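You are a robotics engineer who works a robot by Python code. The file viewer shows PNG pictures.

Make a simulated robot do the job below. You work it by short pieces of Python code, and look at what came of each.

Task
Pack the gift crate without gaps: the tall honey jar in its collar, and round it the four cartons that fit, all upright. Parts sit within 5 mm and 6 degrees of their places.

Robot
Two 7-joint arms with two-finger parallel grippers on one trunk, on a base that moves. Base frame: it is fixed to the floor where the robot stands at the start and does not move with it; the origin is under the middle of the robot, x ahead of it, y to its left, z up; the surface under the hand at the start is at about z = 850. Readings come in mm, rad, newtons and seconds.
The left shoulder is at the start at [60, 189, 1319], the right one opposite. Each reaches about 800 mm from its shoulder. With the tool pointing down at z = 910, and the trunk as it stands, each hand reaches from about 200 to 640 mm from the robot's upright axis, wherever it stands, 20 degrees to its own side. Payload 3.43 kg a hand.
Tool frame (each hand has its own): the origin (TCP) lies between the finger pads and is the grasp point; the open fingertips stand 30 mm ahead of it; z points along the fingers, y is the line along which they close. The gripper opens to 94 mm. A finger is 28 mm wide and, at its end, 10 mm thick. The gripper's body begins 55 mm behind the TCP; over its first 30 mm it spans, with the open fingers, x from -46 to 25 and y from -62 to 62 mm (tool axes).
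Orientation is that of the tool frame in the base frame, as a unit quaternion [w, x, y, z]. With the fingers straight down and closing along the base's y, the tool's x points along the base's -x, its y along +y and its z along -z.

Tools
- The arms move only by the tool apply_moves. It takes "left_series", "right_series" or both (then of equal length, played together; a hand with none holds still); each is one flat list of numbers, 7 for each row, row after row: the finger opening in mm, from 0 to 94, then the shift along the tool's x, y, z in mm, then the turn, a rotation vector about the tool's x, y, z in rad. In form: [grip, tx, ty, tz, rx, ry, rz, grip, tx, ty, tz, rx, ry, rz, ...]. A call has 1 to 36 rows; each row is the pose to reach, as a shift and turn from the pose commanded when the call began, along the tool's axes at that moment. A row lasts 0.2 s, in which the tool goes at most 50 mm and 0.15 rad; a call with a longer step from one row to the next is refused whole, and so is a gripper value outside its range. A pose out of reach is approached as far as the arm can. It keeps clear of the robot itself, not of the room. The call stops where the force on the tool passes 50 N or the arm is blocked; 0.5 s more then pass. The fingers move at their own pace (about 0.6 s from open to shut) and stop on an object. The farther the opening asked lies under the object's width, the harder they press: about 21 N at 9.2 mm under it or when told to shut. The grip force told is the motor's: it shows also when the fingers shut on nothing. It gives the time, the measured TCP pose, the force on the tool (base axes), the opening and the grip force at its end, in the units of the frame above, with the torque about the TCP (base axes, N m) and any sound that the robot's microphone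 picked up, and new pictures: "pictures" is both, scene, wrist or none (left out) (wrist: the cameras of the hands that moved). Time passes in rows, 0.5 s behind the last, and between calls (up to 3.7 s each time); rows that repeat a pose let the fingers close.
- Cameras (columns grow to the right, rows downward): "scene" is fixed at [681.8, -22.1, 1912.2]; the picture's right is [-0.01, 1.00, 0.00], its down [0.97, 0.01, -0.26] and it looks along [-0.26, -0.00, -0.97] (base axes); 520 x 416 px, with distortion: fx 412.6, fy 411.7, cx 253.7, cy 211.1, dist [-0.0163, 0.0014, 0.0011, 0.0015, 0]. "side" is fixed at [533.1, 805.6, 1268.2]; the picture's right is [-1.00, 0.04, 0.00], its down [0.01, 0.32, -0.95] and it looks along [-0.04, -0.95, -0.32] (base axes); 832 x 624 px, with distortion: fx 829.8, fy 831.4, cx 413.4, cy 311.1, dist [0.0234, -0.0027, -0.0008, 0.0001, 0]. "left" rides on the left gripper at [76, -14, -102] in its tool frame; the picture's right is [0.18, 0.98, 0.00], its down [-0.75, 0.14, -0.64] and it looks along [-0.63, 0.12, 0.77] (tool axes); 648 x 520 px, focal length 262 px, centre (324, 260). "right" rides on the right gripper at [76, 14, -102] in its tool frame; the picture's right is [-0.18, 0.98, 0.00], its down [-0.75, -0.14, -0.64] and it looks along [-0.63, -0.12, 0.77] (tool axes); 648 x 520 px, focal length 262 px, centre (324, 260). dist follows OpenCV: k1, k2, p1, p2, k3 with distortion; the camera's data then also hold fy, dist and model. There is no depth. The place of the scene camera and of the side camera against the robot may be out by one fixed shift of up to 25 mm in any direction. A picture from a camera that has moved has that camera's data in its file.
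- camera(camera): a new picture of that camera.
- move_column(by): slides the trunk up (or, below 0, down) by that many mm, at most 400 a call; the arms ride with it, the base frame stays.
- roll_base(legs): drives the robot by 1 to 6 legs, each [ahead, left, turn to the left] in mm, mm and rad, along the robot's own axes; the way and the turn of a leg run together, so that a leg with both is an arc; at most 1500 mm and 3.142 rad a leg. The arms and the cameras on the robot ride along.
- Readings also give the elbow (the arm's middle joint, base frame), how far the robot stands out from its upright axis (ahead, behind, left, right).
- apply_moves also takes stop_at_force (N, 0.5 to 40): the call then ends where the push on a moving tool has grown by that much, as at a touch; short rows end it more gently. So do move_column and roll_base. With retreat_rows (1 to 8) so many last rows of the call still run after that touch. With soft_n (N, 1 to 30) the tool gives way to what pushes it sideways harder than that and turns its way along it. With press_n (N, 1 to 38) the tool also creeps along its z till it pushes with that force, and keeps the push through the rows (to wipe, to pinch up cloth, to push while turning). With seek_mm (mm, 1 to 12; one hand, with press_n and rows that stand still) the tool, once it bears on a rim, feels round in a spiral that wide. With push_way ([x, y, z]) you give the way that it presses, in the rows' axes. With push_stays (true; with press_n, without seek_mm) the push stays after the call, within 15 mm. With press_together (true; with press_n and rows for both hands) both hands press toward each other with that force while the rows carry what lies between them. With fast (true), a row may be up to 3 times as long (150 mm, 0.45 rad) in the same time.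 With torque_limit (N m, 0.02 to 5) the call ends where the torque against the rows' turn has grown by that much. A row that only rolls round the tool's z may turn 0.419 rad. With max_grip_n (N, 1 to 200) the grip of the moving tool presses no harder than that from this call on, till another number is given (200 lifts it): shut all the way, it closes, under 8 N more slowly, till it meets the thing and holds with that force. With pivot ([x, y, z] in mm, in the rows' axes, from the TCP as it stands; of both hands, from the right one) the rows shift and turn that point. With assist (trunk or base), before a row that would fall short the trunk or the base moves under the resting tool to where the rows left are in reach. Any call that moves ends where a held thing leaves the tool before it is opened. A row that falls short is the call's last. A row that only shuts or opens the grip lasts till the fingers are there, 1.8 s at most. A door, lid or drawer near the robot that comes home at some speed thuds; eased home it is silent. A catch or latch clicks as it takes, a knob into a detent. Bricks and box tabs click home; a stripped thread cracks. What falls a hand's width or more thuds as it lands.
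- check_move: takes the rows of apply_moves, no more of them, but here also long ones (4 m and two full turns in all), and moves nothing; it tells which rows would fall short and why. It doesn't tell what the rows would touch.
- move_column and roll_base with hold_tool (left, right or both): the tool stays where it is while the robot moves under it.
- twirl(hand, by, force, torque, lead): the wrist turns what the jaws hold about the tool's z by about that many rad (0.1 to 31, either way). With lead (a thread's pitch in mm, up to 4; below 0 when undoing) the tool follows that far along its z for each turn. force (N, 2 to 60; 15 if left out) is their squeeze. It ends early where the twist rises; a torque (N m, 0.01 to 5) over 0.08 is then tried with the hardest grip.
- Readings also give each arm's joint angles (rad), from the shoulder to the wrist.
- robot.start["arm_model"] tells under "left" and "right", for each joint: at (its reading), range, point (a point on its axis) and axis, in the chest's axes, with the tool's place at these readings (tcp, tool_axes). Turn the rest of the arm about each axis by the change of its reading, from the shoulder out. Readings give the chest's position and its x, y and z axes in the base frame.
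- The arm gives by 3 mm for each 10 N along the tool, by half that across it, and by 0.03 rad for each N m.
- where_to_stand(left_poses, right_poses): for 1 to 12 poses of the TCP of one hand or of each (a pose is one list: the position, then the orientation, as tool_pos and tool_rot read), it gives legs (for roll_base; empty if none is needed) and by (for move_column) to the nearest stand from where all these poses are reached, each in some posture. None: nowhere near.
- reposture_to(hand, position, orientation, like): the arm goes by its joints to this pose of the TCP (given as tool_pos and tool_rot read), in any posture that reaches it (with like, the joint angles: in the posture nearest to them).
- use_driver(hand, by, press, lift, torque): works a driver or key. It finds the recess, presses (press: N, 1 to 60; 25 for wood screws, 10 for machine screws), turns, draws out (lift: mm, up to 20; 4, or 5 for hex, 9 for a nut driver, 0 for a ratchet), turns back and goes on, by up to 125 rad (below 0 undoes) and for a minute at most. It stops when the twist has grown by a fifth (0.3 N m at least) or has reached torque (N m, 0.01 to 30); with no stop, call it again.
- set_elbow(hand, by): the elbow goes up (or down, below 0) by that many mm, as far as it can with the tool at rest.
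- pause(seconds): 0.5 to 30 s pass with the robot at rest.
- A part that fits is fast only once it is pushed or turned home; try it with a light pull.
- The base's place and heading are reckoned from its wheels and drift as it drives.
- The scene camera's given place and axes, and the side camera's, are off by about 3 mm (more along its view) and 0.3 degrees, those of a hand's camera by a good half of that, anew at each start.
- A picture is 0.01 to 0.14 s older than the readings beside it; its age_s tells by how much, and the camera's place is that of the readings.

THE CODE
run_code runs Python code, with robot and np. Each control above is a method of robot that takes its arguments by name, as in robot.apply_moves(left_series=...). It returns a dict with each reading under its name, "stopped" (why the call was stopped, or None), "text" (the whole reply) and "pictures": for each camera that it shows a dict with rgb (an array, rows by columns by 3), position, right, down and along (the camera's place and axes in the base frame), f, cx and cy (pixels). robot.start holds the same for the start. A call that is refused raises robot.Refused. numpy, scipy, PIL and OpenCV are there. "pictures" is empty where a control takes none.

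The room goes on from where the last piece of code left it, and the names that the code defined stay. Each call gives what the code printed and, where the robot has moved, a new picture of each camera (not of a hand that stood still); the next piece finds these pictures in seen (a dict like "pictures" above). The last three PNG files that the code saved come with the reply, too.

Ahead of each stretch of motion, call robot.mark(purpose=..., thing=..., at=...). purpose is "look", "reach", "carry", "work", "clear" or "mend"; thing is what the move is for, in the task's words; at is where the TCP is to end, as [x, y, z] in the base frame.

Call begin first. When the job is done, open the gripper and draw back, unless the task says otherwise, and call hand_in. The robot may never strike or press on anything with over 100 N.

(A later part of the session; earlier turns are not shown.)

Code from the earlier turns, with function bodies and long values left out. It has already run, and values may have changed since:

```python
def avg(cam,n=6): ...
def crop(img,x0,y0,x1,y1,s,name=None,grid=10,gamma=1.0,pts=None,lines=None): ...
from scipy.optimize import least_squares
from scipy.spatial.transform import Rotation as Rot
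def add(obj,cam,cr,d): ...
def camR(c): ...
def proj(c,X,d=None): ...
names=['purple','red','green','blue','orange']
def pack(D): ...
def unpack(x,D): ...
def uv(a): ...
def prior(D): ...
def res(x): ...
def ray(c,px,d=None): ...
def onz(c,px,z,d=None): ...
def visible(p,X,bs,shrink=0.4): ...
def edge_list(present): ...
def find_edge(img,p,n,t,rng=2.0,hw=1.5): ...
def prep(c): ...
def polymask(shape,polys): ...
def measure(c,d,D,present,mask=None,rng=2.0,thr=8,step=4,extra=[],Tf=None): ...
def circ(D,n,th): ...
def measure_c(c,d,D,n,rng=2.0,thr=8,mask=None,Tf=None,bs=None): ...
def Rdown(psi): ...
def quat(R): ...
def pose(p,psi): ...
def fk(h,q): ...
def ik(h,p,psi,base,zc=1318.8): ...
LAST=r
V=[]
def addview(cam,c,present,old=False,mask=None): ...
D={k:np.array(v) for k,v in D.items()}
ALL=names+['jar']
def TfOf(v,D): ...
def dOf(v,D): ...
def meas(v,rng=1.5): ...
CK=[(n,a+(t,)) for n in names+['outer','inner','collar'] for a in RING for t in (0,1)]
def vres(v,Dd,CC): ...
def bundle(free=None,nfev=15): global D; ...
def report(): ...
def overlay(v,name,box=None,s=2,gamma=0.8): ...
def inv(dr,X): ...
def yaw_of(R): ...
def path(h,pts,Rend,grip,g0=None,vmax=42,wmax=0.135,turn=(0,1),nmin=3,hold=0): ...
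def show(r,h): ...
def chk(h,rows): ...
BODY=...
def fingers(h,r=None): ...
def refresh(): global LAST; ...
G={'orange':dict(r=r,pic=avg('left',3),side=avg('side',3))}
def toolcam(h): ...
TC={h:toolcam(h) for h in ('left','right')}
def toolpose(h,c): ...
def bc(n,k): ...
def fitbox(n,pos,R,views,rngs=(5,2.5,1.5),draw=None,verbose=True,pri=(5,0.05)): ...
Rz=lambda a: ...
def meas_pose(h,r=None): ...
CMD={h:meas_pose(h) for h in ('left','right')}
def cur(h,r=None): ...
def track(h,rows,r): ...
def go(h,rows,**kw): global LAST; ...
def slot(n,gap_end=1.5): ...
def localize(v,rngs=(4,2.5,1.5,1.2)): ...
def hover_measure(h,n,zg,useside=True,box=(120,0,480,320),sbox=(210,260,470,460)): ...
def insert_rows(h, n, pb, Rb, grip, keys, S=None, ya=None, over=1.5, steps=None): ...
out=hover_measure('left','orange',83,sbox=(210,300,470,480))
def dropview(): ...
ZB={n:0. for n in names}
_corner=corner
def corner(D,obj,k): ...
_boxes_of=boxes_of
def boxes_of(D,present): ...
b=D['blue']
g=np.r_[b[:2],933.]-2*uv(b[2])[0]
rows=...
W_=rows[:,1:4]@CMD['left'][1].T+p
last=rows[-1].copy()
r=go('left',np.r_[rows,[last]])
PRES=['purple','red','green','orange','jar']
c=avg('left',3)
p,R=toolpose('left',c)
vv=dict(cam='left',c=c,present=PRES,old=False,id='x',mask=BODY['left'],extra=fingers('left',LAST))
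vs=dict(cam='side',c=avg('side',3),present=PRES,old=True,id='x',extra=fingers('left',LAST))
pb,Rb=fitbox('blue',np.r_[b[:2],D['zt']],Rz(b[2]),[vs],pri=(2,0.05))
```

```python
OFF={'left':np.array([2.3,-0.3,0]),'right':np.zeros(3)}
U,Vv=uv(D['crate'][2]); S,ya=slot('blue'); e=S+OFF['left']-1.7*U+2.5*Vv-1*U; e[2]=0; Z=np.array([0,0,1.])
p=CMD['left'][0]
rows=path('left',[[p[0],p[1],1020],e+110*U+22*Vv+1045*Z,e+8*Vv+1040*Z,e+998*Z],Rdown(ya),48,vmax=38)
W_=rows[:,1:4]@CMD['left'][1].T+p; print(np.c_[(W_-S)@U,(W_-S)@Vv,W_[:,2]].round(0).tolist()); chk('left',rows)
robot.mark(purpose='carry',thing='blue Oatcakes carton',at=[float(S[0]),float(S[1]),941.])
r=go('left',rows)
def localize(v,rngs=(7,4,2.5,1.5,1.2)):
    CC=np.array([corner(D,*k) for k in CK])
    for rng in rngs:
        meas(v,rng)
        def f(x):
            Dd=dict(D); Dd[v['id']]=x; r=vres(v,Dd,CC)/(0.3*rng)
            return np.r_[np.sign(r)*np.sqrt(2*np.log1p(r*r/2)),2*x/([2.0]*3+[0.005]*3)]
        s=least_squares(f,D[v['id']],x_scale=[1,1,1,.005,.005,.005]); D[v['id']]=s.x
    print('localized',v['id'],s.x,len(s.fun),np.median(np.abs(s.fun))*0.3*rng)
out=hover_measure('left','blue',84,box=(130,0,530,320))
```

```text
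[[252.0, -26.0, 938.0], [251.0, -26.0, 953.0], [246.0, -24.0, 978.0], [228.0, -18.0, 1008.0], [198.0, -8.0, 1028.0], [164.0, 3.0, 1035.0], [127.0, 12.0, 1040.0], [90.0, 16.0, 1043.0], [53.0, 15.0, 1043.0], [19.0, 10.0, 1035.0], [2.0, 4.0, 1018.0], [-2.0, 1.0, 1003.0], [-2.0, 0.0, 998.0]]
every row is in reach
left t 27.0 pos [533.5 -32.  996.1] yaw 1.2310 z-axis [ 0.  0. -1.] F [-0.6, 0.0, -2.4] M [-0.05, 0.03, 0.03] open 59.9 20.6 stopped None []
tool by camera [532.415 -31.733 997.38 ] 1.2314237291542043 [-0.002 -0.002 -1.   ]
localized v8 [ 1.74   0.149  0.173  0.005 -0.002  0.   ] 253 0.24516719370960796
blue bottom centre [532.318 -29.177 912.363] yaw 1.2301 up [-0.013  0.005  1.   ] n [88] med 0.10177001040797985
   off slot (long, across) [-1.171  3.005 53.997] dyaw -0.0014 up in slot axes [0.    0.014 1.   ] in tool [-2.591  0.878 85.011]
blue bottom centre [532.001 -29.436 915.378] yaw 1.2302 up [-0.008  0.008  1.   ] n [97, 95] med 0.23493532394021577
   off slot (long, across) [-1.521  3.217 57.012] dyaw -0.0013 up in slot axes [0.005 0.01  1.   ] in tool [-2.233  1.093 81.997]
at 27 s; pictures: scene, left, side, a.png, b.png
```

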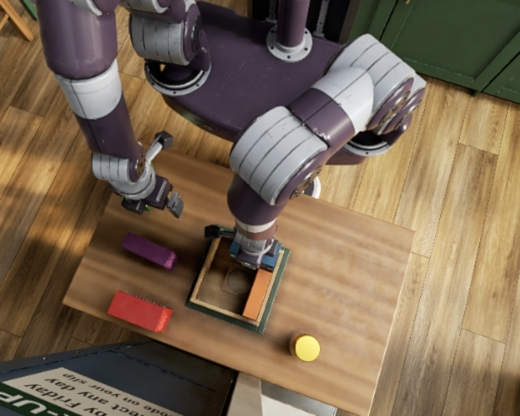

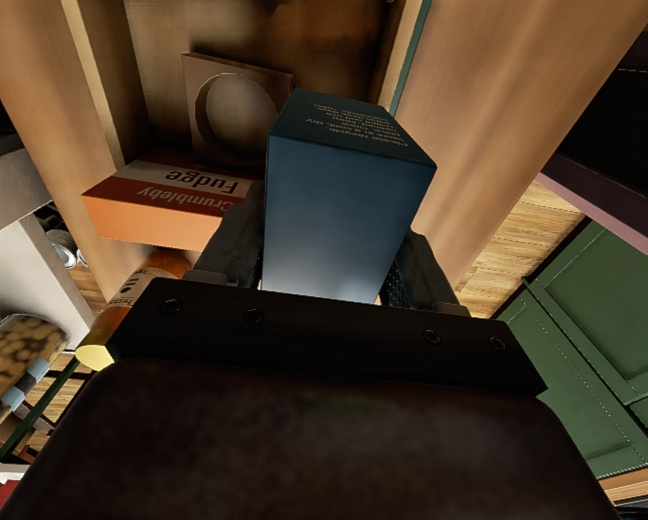

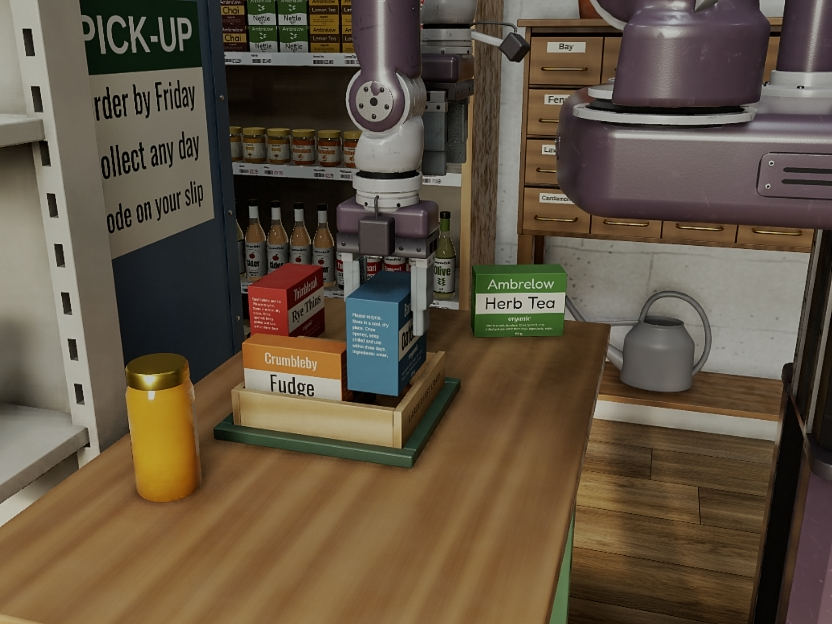

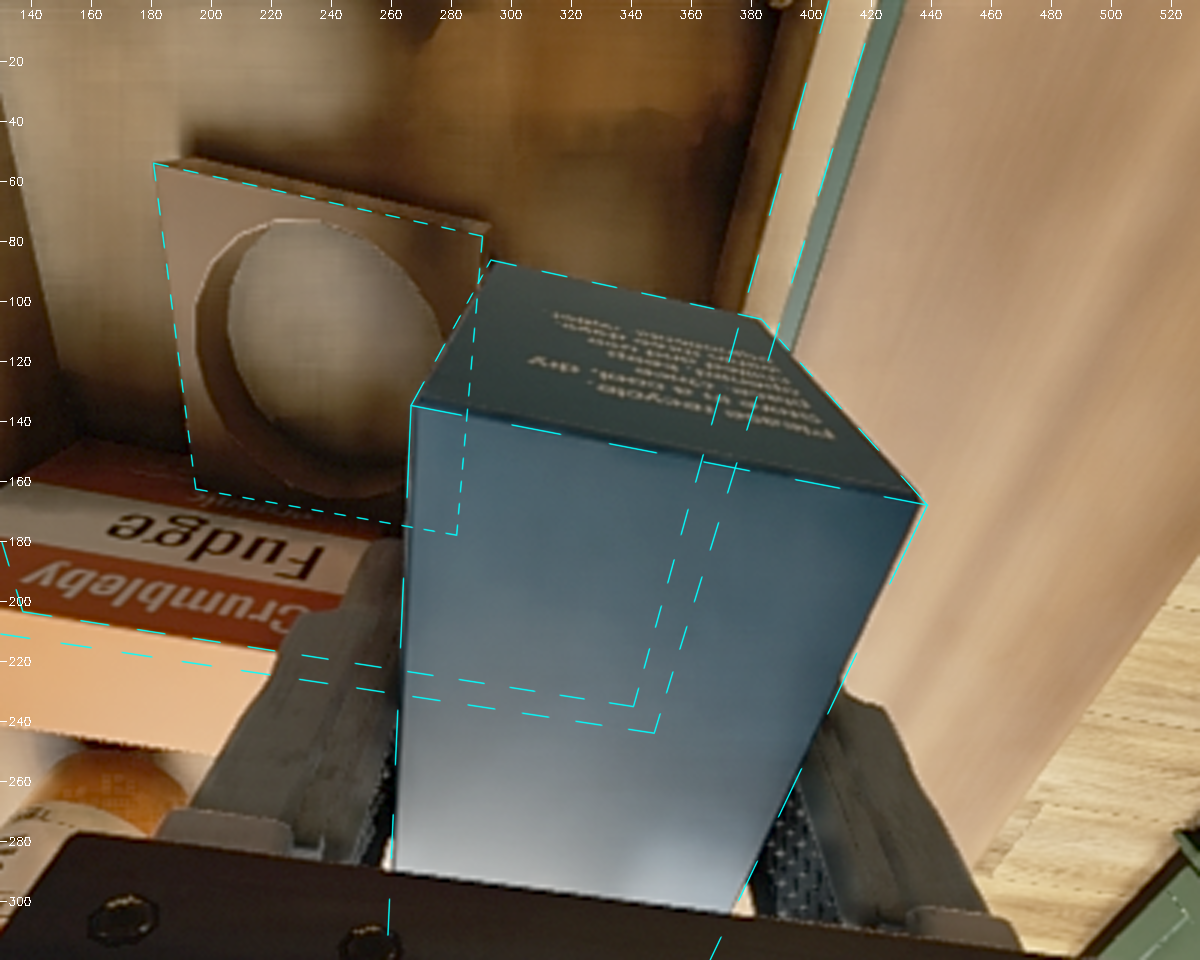

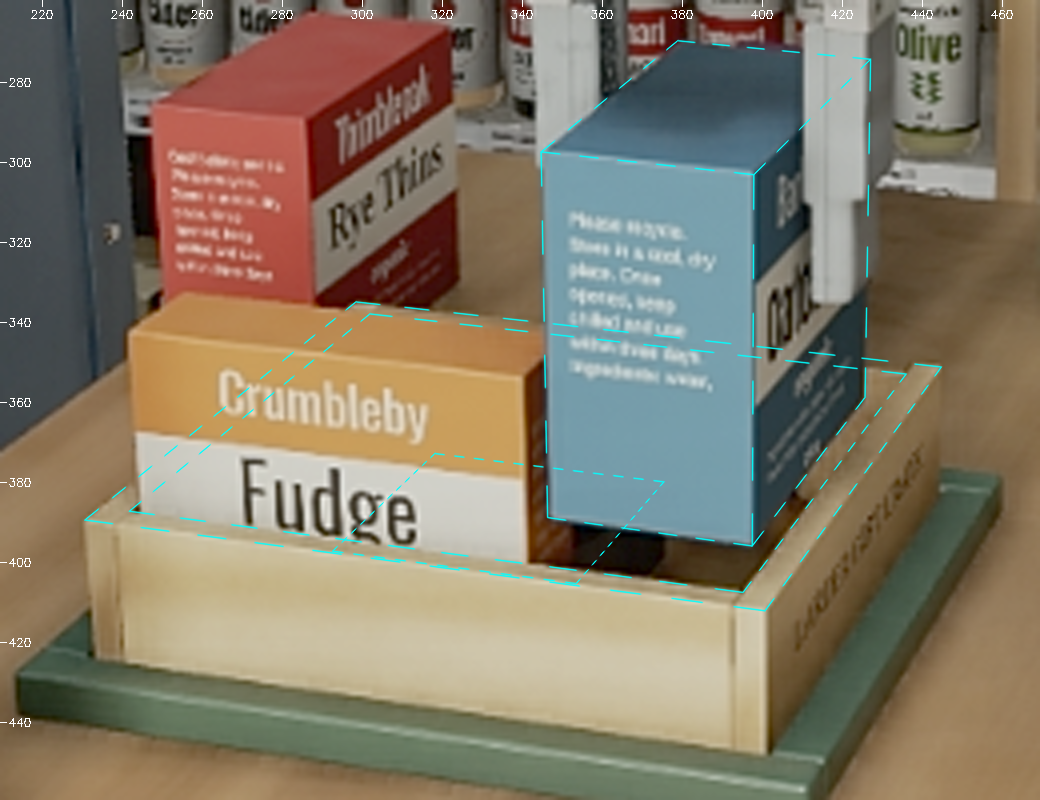

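```python
pb,Rb=out[1]
rows=insert_rows('left','blue',pb,Rb,48,[(52,-1.3,-0.6),(41,-1.3,-0.6),(30,0,0.1),(-5,0,0.1)])
r=go('left',rows,stop_at_force=5)
vs=dict(cam='side',c=avg('side',3),present=PRES,old=True,id='x',extra=fingers('left',LAST))
pb,Rb=fitbox('blue',S,Rz(ya),[vs],pri=(1.5,0.02),draw=[('a.png',(210,300,470,480),4)]); print(Rz(ya).T@(pb-S))
```

```text
left t 30.5 pos [538.1 -31.7 940.9] yaw 1.2298 z-axis [-0.009  0.006 -1.   ] F [0.5, 0.0, -0.3] M [-0.06, -0.01, 0.02] open 59.9 21.3 stopped stopped in row 14 (left hand): the force on the tool changed by as much as was asked; the commanded pose now lies on the row's line, as far along as the tool got []
blue bottom centre [535.685 -29.476 859.046] yaw 1.2187 up [-0.002 -0.008  1.   ] n [49] med 0.2763285711936651
[-0.332 -0.27   0.679]
at 30 s; pictures: scene, left, side, a.png
```

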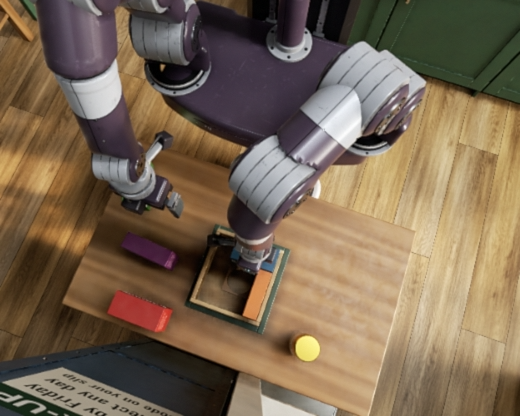

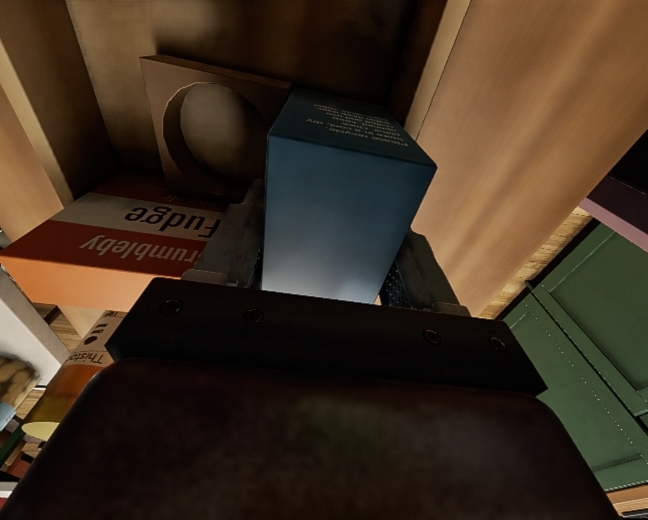

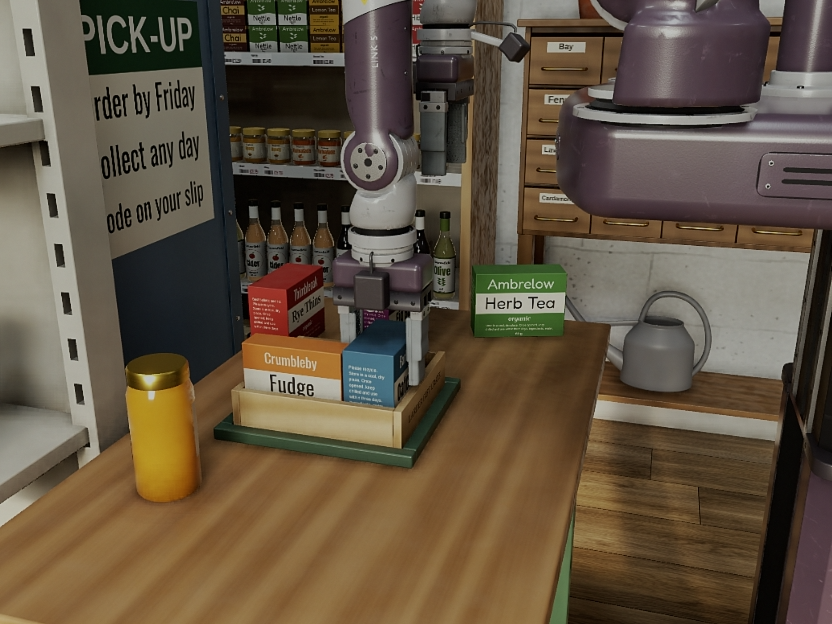

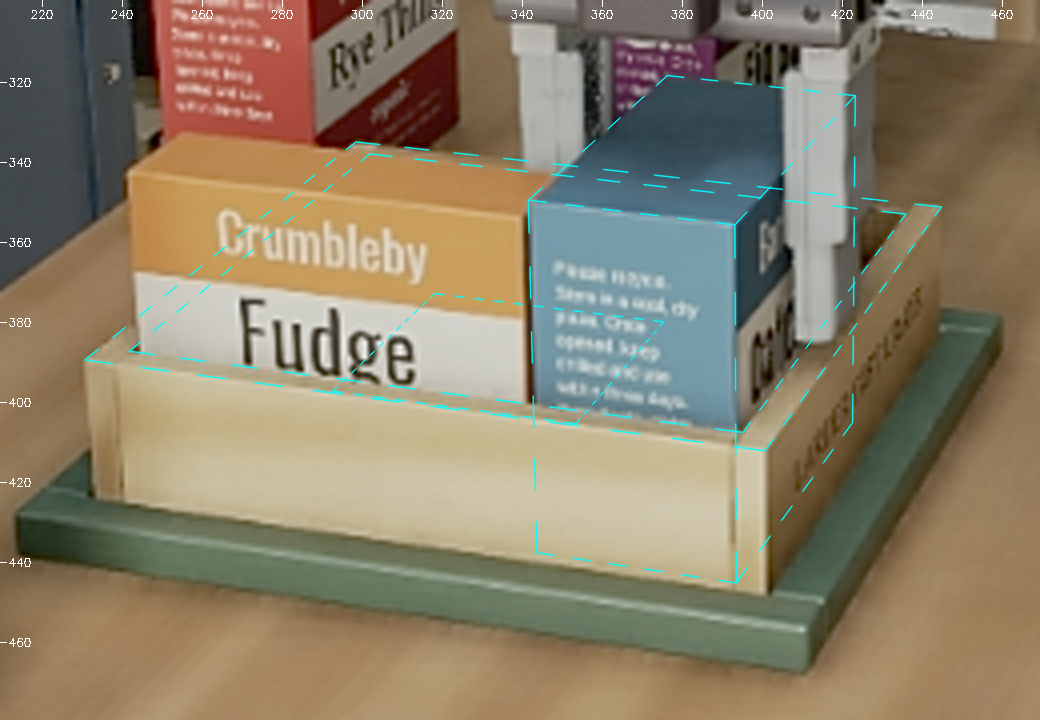

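```python
D['blue'][:3]=[535.6,-29.3,1.229]; ZB['blue']=1
p,R=CMD['left']; j=np.r_[D['jar'][:2],0]+OFF['left']
rows=path('left',[[p[0],p[1],1000],[p[0],p[1],1060],j+1065*Z,j+1035*Z],Rdown(1.23),82,turn=(0.15,0.9),vmax=42)
rows=np.r_[[[82,0,0,0,0,0,0]],rows]; chk('left',rows)
robot.mark(purpose='clear',thing='blue Oatcakes carton',at=[float(j[0]),float(j[1]),1035.])
r=go('left',rows)
tips=np.array([onz(TC['right'],px,30,D['right']) for px in [(234.9,206.4),(409.1,175.4),(252.9,244.1),(408.4,220)]]); print(tips,tips.mean(0))
TC['right']['position']=TC['right']['position']-np.r_[tips.mean(0)[:2],0]; print(TC['right']['position'])
CMD['right']=(np.mean([meas_pose('right',x)[0] for x in (r,G['orange']['r'])],0),Rdown(-0.331))
gr=D['green']; g=np.r_[gr[:2],0]+11*uv(gr[2])[0]
rows=path('right',[g+1090*Z,g+1000*Z],Rdown(gr[2]),76,94,vmax=36); chk('right',rows)
robot.mark(purpose='reach',thing='green Herb Tea carton',at=[float(g[0]),float(g[1]),933.])
r=go('right',rows)
PRES=list(ALL)
v=addview('right',avg('right',3),PRES,False,BODY['right']); v['extra']=fingers('right',LAST); localize(v)
def truetool(h,v):
    d=dOf(v,D); c=v['c']; Rc=camR(c); pc=np.array(c['position'])+Rc.T@d[:3]; Rc=Rot.from_rotvec(d[3:]).as_matrix()@Rc
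    d0=D[h]; Rt=camR(TC[h]); pt=TC[h]['position']+Rt.T@d0[:3]; Rt=Rot.from_rotvec(d0[3:]).as_matrix()@Rt
    R=Rc.T@Rt; return pc-R@pt,R
p,R=truetool('right',v); print('true tool',p,yaw_of(R),R[:,2],'want',g,gr[2])
overlay(v,'a.png',(0,0,648,320))
```

```text
every row is in reach
left t 34.8 pos [ 746.4   82.1 1036.5] yaw 1.2398 z-axis [-0.001  0.002 -1.   ] F [-0.2, -0.7, -0.3] M [0.01, 0.01, 0.0] open 81.8 0.1 stopped None []
[[ 16.325 -46.521  30.   ]
 [ 16.573  49.797  30.   ]
 [-10.779 -45.935  30.   ]
 [-10.91   50.016  30.   ]] [ 2.802  1.84  30.   ]
[  74.902   13.86  -101.945]
every row is in reach
right t 37.6 pos [ 352.1 -332.2 1001.4] yaw -0.0080 z-axis [-0.002 -0.002 -1.   ] F [0.6, -0.4, 0.8] M [-0.03, 0.0, -0.01] open 75.2 0.1 stopped None []
localized v9 [ 0.701 -0.644 -2.713 -0.002  0.005 -0.001] 189 0.12555690398252214
true tool [ 349.401 -330.855 1001.724] -0.011101093260710886 [-0.008 -0.005 -1.   ] want [ 352.316 -331.961    0.   ] -0.0038368113359620024
at 38 s; pictures: scene, right, left, side, a.png
```

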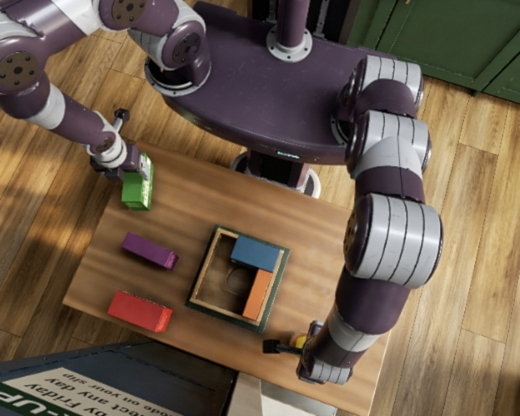

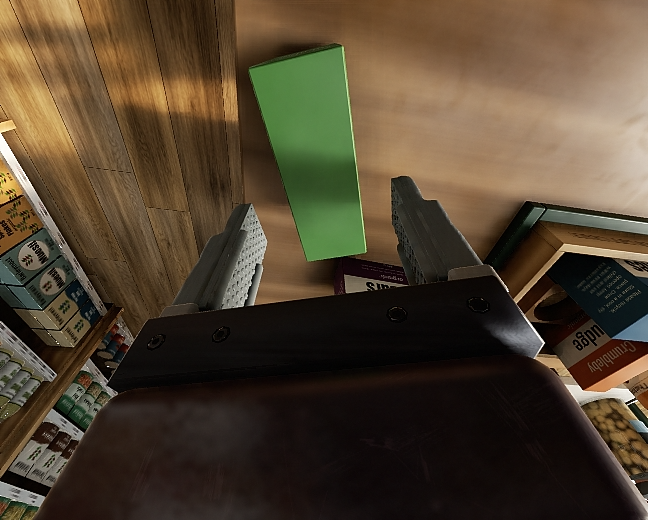

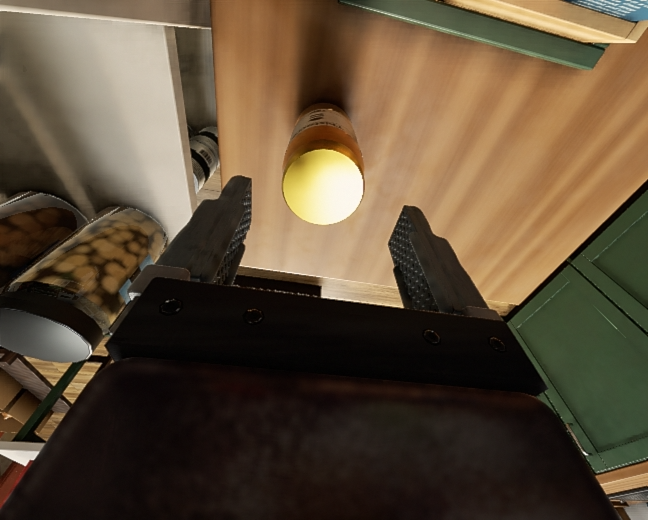

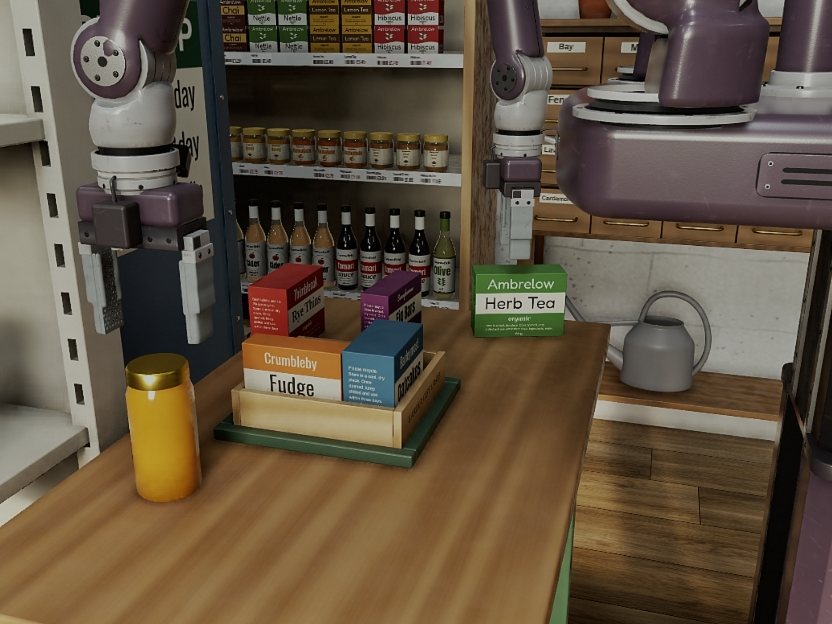

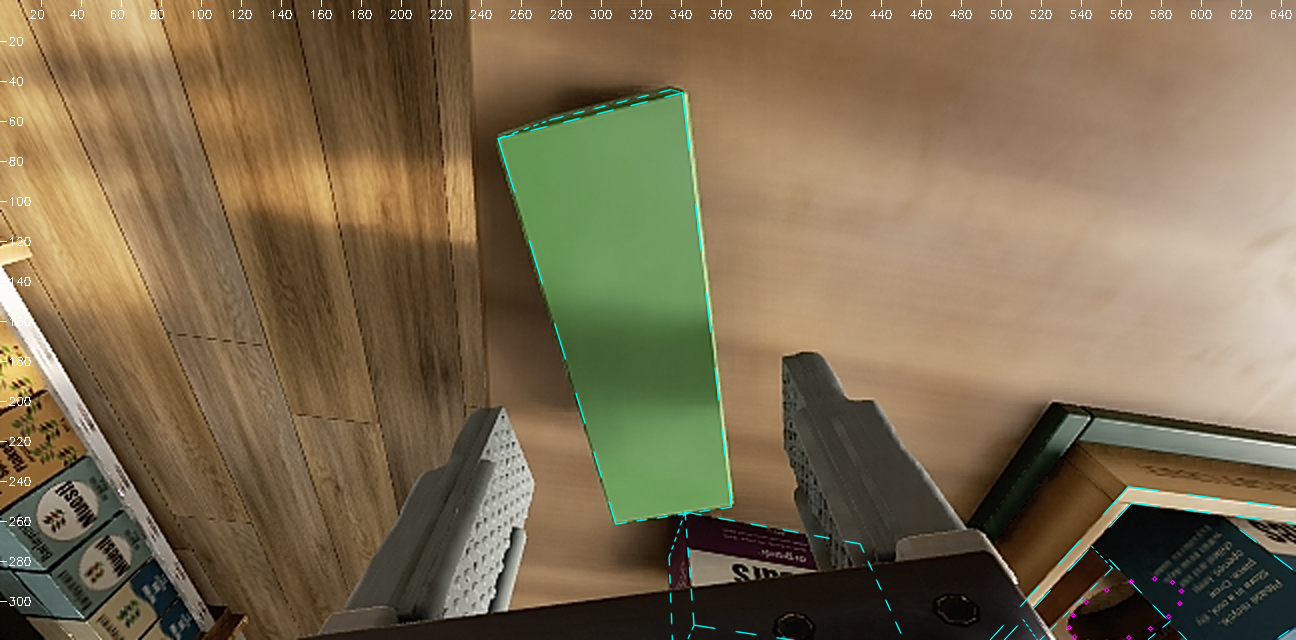

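```python
pc,Rc=CMD['right']; OFF['right']=pc-p; print(OFF['right'],Rc[:,2],yaw_of(Rc))
Rc2=Rot.from_rotvec(0.5*Rot.from_matrix(R@Rc.T).as_rotvec()).as_matrix()@Rc; CMD['right']=(pc,Rc2)
rows=path('right',[g+932.5*Z+OFF['right']],Rdown(gr[2]),76,vmax=25)
last=rows[-1].copy(); last[0]=39
r=go('right',np.r_[rows,[last]])
PRES=['purple','red','blue','orange','jar']
c=avg('right',3); p,R=toolpose('right',c); print(p,yaw_of(R),R[:,2],CMD['right'][0])
vv=dict(cam='right',c=c,present=PRES,old=False,id='x',mask=BODY['right'],extra=fingers('right',LAST))
vs=dict(cam='side',c=avg('side',3),present=PRES,old=True,id='x',extra=fingers('right',LAST))
pb,Rb=fitbox('green',p+R@[11,0,82],Rz(gr[2]),[vv],rngs=(10,5,2.5,1.5),draw=[('a.png',(160,0,460,320),3)]); print('in tool',R.T@(pb-p),R.T@Rb[:,2])
pb,Rb=fitbox('green',np.r_[gr[:2],D['zt']],Rz(gr[2]),[vs],pri=(2,0.05))
```

```text
[ 2.85  -1.177 -1.304] [-0.001 -0.001 -1.   ] -0.0050855743828057375
right t 39.3 pos [ 354.3 -333.6  932.1] yaw -0.0000 z-axis [ 0.     0.002 -1.   ] F [-0.4, -0.1, -0.3] M [0.04, 0.0, 0.02] open 51.0 20.8 stopped None []
[ 352.758 -333.612  933.376] 0.0014004501047263265 [-0.001  0.002 -1.   ] [ 354.907 -333.277  931.467]
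green bottom centre [ 342.985 -333.422  850.881] yaw 0.0053 up [-0.016 -0.002  1.   ] n [57] med 0.3022031962398041
in tool [ 9.722  0.007 82.502] [ 0.016  0.001 -1.   ]
green bottom centre [ 341.432 -332.129  850.732] yaw 0.0074 up [ 0.001 -0.006  1.   ] n [87] med 0.18047603950621416
at 39 s; pictures: scene, right, side, a.png
```

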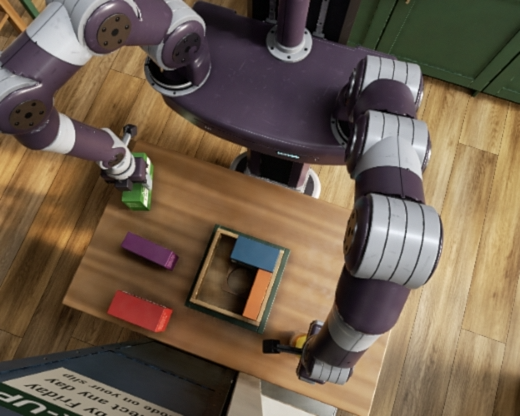

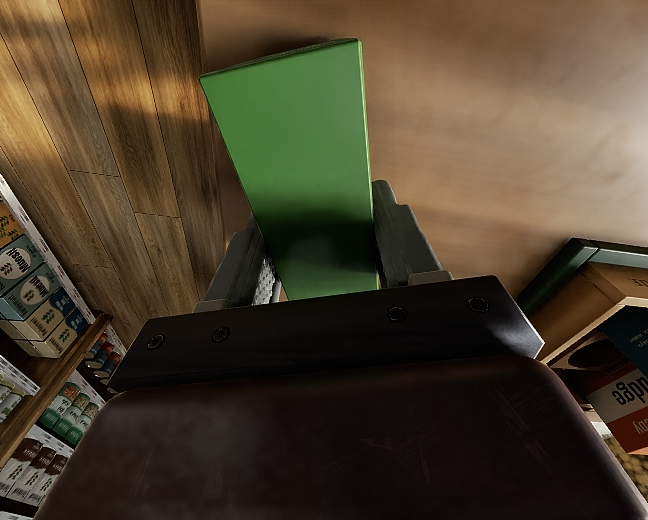

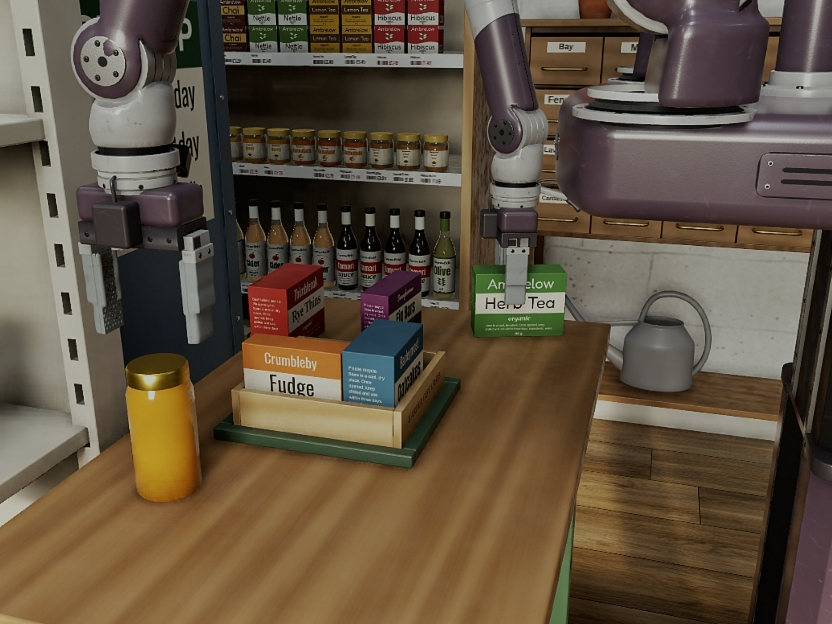

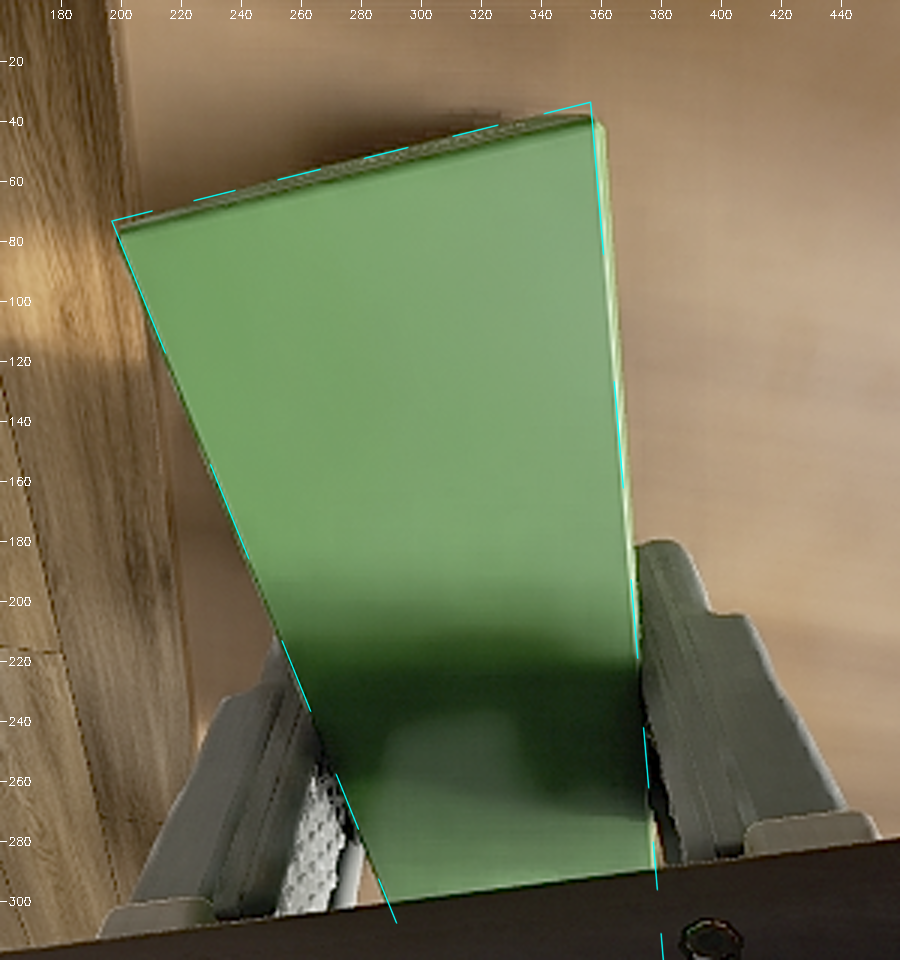

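```python
GP=c
S,ya=slot('green'); e=S+OFF['right']-11.3*Vv-1.0*Vv-2.5*U; e[2]=0
p=CMD['right'][0]
rows=path('right',[[p[0],p[1],1050],e-60*U+30*Vv+1065*Z,e-5*U+1040*Z,e+996*Z],Rdown(ya),39,turn=(0.1,0.75),vmax=38)
W_=rows[:,1:4]@CMD['right'][1].T+p; print(np.c_[(W_-S)@U,(W_-S)@Vv,W_].round(0).tolist()); chk('right',rows)
robot.mark(purpose='carry',thing='green Herb Tea carton',at=[float(e[0]),float(e[1]),940.])
r=go('right',rows)
def hover_measure(h,n,xg,zg,box=(120,0,480,320),sbox=(210,250,470,450)):
    c=avg(h,4); p,R=toolpose(h,c); print('tool by camera',p,yaw_of(R),R[:,2])
    fb=fingers(h,LAST); v=addview(h,c,PRES,False,BODY[h]); v['extra']=fb+[(p+R@[xg,0,zg-D[n][5]/2],yaw_of(R),D[n][3:6]/2+2.5)]
    localize(v); v2=dict(v); v2['extra']=fb; overlay(v,'c.png',(0,0,648,330),2,0.6)
    p,R=truetool(h,v); S,ya=slot(n); pb=p+R@[xg,0,zg]; Rb=R@np.diag([-1.,1,-1]); out=[(pb,Rb)]
    def rep(pb,Rb): print('   off slot (long, across)',(Rz(ya).T@(pb-S)),'top',(Rz(ya).T@(pb+Rb[:,2]*D[n][5]-S))[:2],'dyaw %.4f'%(np.arctan2(Rb[1,0],Rb[0,0])-ya),'up',Rz(ya).T@Rb[:,2],'in tool',R.T@(pb-p))
    rep(pb,Rb)
    vs=dict(cam='side',c=avg('side',4),present=PRES,old=True,id='x',extra=fb)
    for views,dr in (([vs],None),([v2,vs],[('a.png',box,3),('b.png',sbox,4)])):
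        o_=fitbox(n,*out[0],views,rngs=(3,2,1.5),draw=dr,pri=(1.5,0.02)); rep(*o_); out.append(o_)
    return out
out=hover_measure('right','green',11.3,82.3)
```

```text
[[-269.0, 105.0, 355.0, -333.0, 936.0], [-268.0, 105.0, 355.0, -333.0, 949.0], [-265.0, 103.0, 358.0, -330.0, 972.0], [-256.0, 99.0, 364.0, -323.0, 1001.0], [-235.0, 90.0, 380.0, -307.0, 1031.0], [-205.0, 77.0, 402.0, -283.0, 1049.0], [-172.0, 62.0, 427.0, -256.0, 1057.0], [-137.0, 47.0, 453.0, -229.0, 1059.0], [-103.0, 32.0, 479.0, -201.0, 1060.0], [-69.0, 16.0, 505.0, -174.0, 1059.0], [-36.0, 0.0, 531.0, -149.0, 1053.0], [-14.0, -11.0, 549.0, -132.0, 1034.0], [-6.0, -15.0, 555.0, -125.0, 1014.0], [-3.0, -15.0, 557.0, -123.0, 1000.0], [-3.0, -15.0, 557.0, -122.0, 996.0]]
every row is in reach
right t 43.7 pos [ 553.8 -121.6  998. ] yaw -0.3375 z-axis [ 0.     0.002 -1.   ] F [-0.6, 0.2, 0.2] M [0.02, 0.0, -0.06] open 51.0 21.3 stopped None []
tool by camera [ 553.661 -121.513  997.312] -0.3359806071855167 [-0.002  0.001 -1.   ]
localized v10 [-0.975 -2.113 -1.84   0.009 -0.003 -0.003] 385 0.24212750741632413
   off slot (long, across) [-0.68  -2.961 57.291] top [-1.374 -3.219] dyaw 0.0033 up [-0.007 -0.003  1.   ] in tool [11.3  0.  82.3]
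green bottom centre [ 543.087 -117.404  916.508] yaw -0.3446 up [-0.001 -0.     1.   ] n [85] med 0.1877101075018464
   off slot (long, across) [ 0.648 -2.629 58.142] top [ 0.588 -2.673] dyaw -0.0054 up [-0.001 -0.     1.   ] in tool [ 9.964  0.331 81.46 ]
green bottom centre [ 543.098 -116.887  917.028] yaw -0.3325 up [-0.02   0.003  1.   ] n [52, 78] med 0.33778748565920436
   off slot (long, across) [ 0.486 -2.137 58.662] top [-1.338 -2.486] dyaw 0.0067 up [-0.019 -0.004  1.   ] in tool [10.12   0.824 80.941]
at 44 s; pictures: scene, right, side, c.png, a.png, b.png
```

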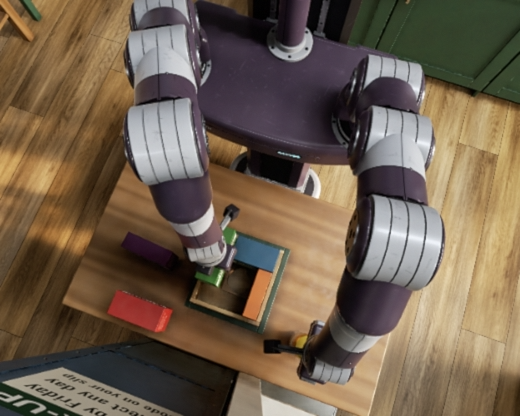

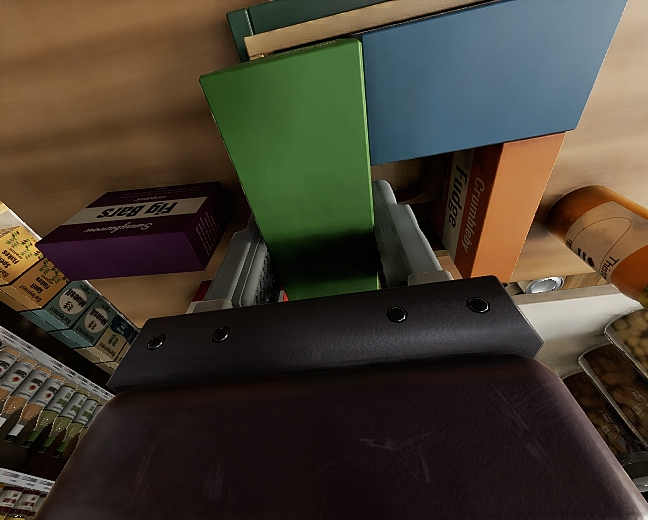

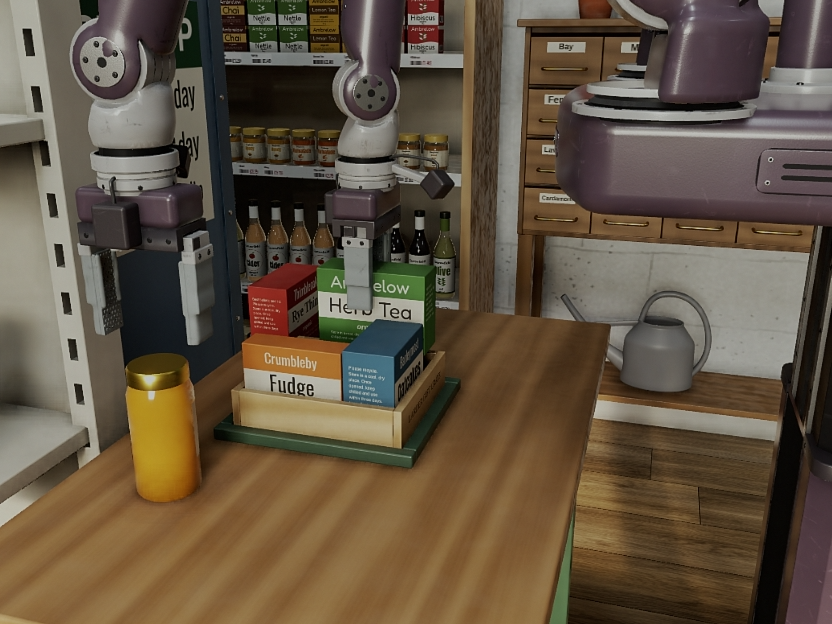

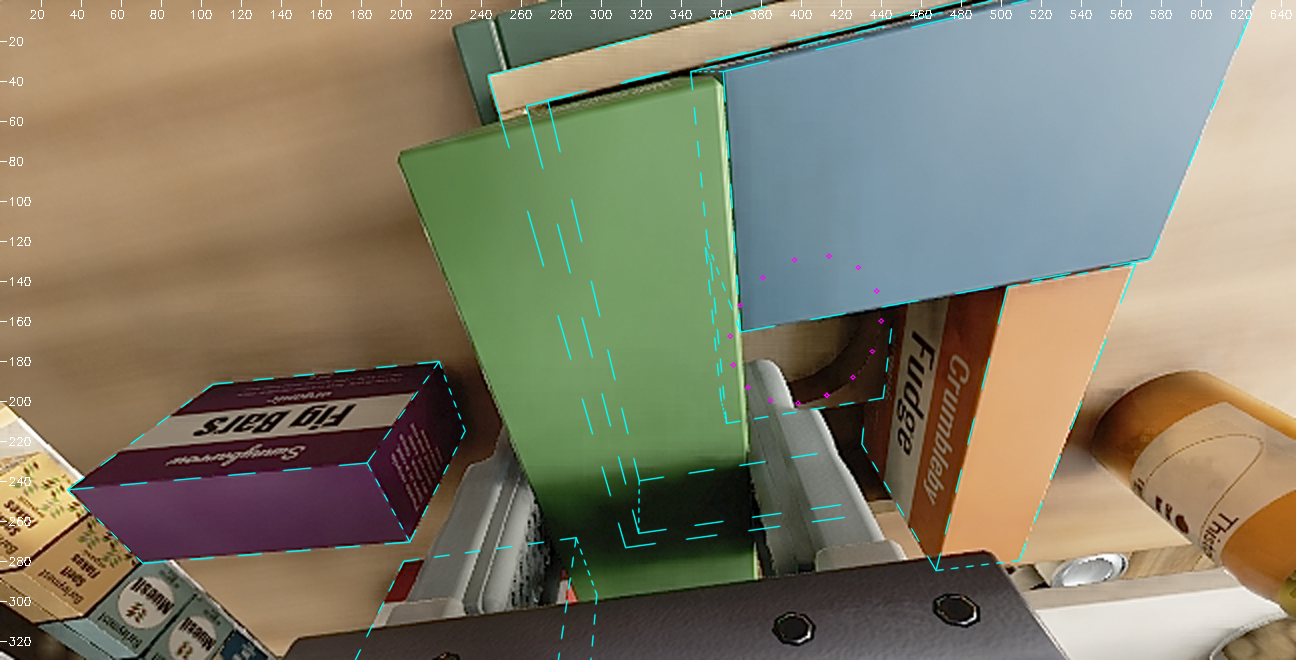

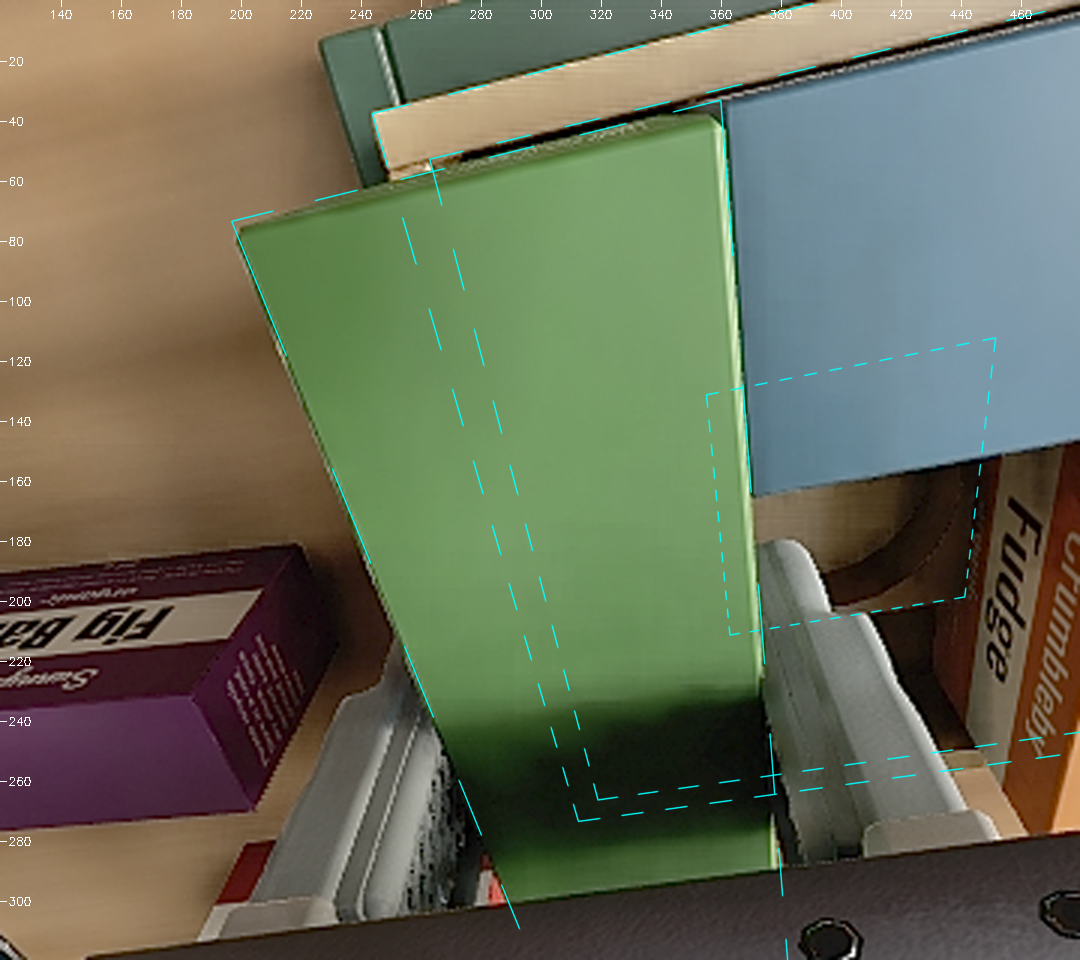

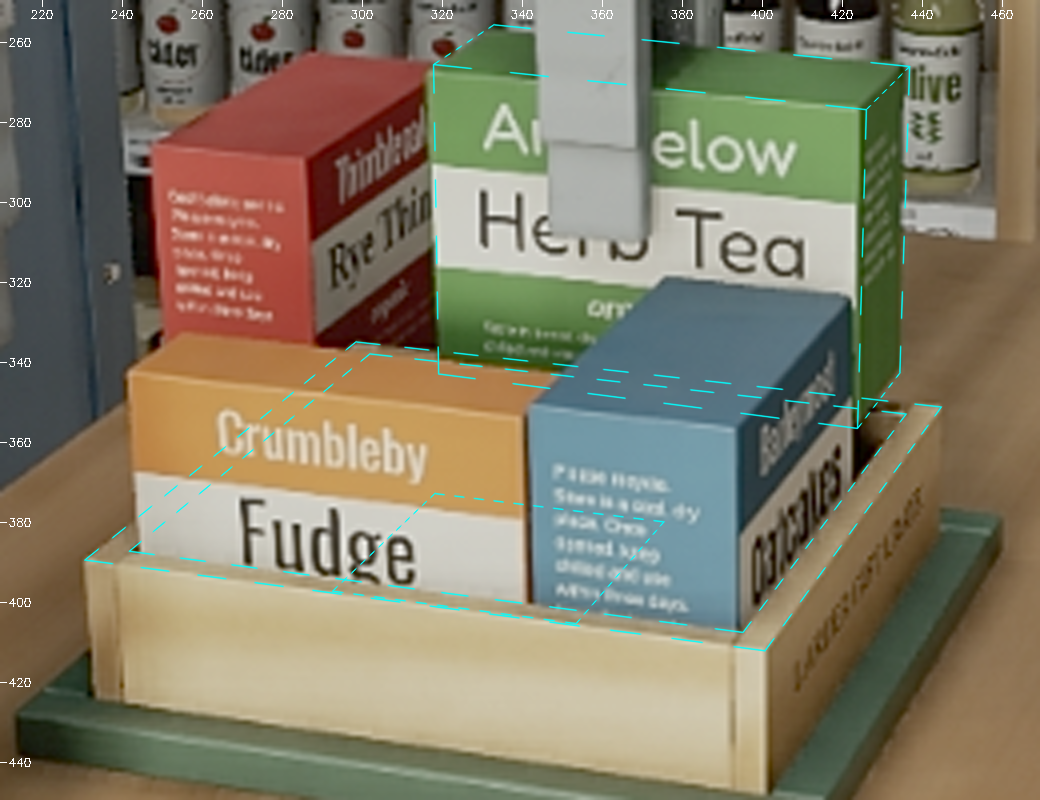

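```python
S,ya=slot('green'); pb=S+Rz(ya)@[0.4,-2.8,58.0]; Rb=Rz(ya)
rows=insert_rows('right','green',pb,Rb,39,[(52,1.3,0.5),(41,1.3,0.5),(30,-0.2,0),(-5,-0.2,0)])
r=go('right',rows,stop_at_force=5)
vs=dict(cam='side',c=avg('side',3),present=PRES,old=True,id='x',extra=fingers('right',LAST))
pb,Rb=fitbox('green',S,Rz(ya),[vs],rngs=(3,2,1.5),pri=(1.5,0.01),draw=[('a.png',(210,280,470,480),4)]); print(Rz(ya).T@(pb-S))
```

```text
right t 47.2 pos [ 557.6 -120.   939.4] yaw -0.3375 z-axis [ 0.     0.002 -1.   ] F [0.4, 0.3, -0.5] M [0.02, -0.03, 0.03] open 51.0 20.9 stopped stopped in row 14 (right hand): the force on the tool changed by as much as was asked; the commanded pose now lies on the row's line, as far along as the tool got []
green bottom centre [ 544.163 -114.662  858.39 ] yaw -0.3417 up [ 0.002 -0.     1.   ] n [46] med 0.12059439783555881
[0.75  0.315 0.024]
at 47 s; pictures: scene, right, side, a.png
```

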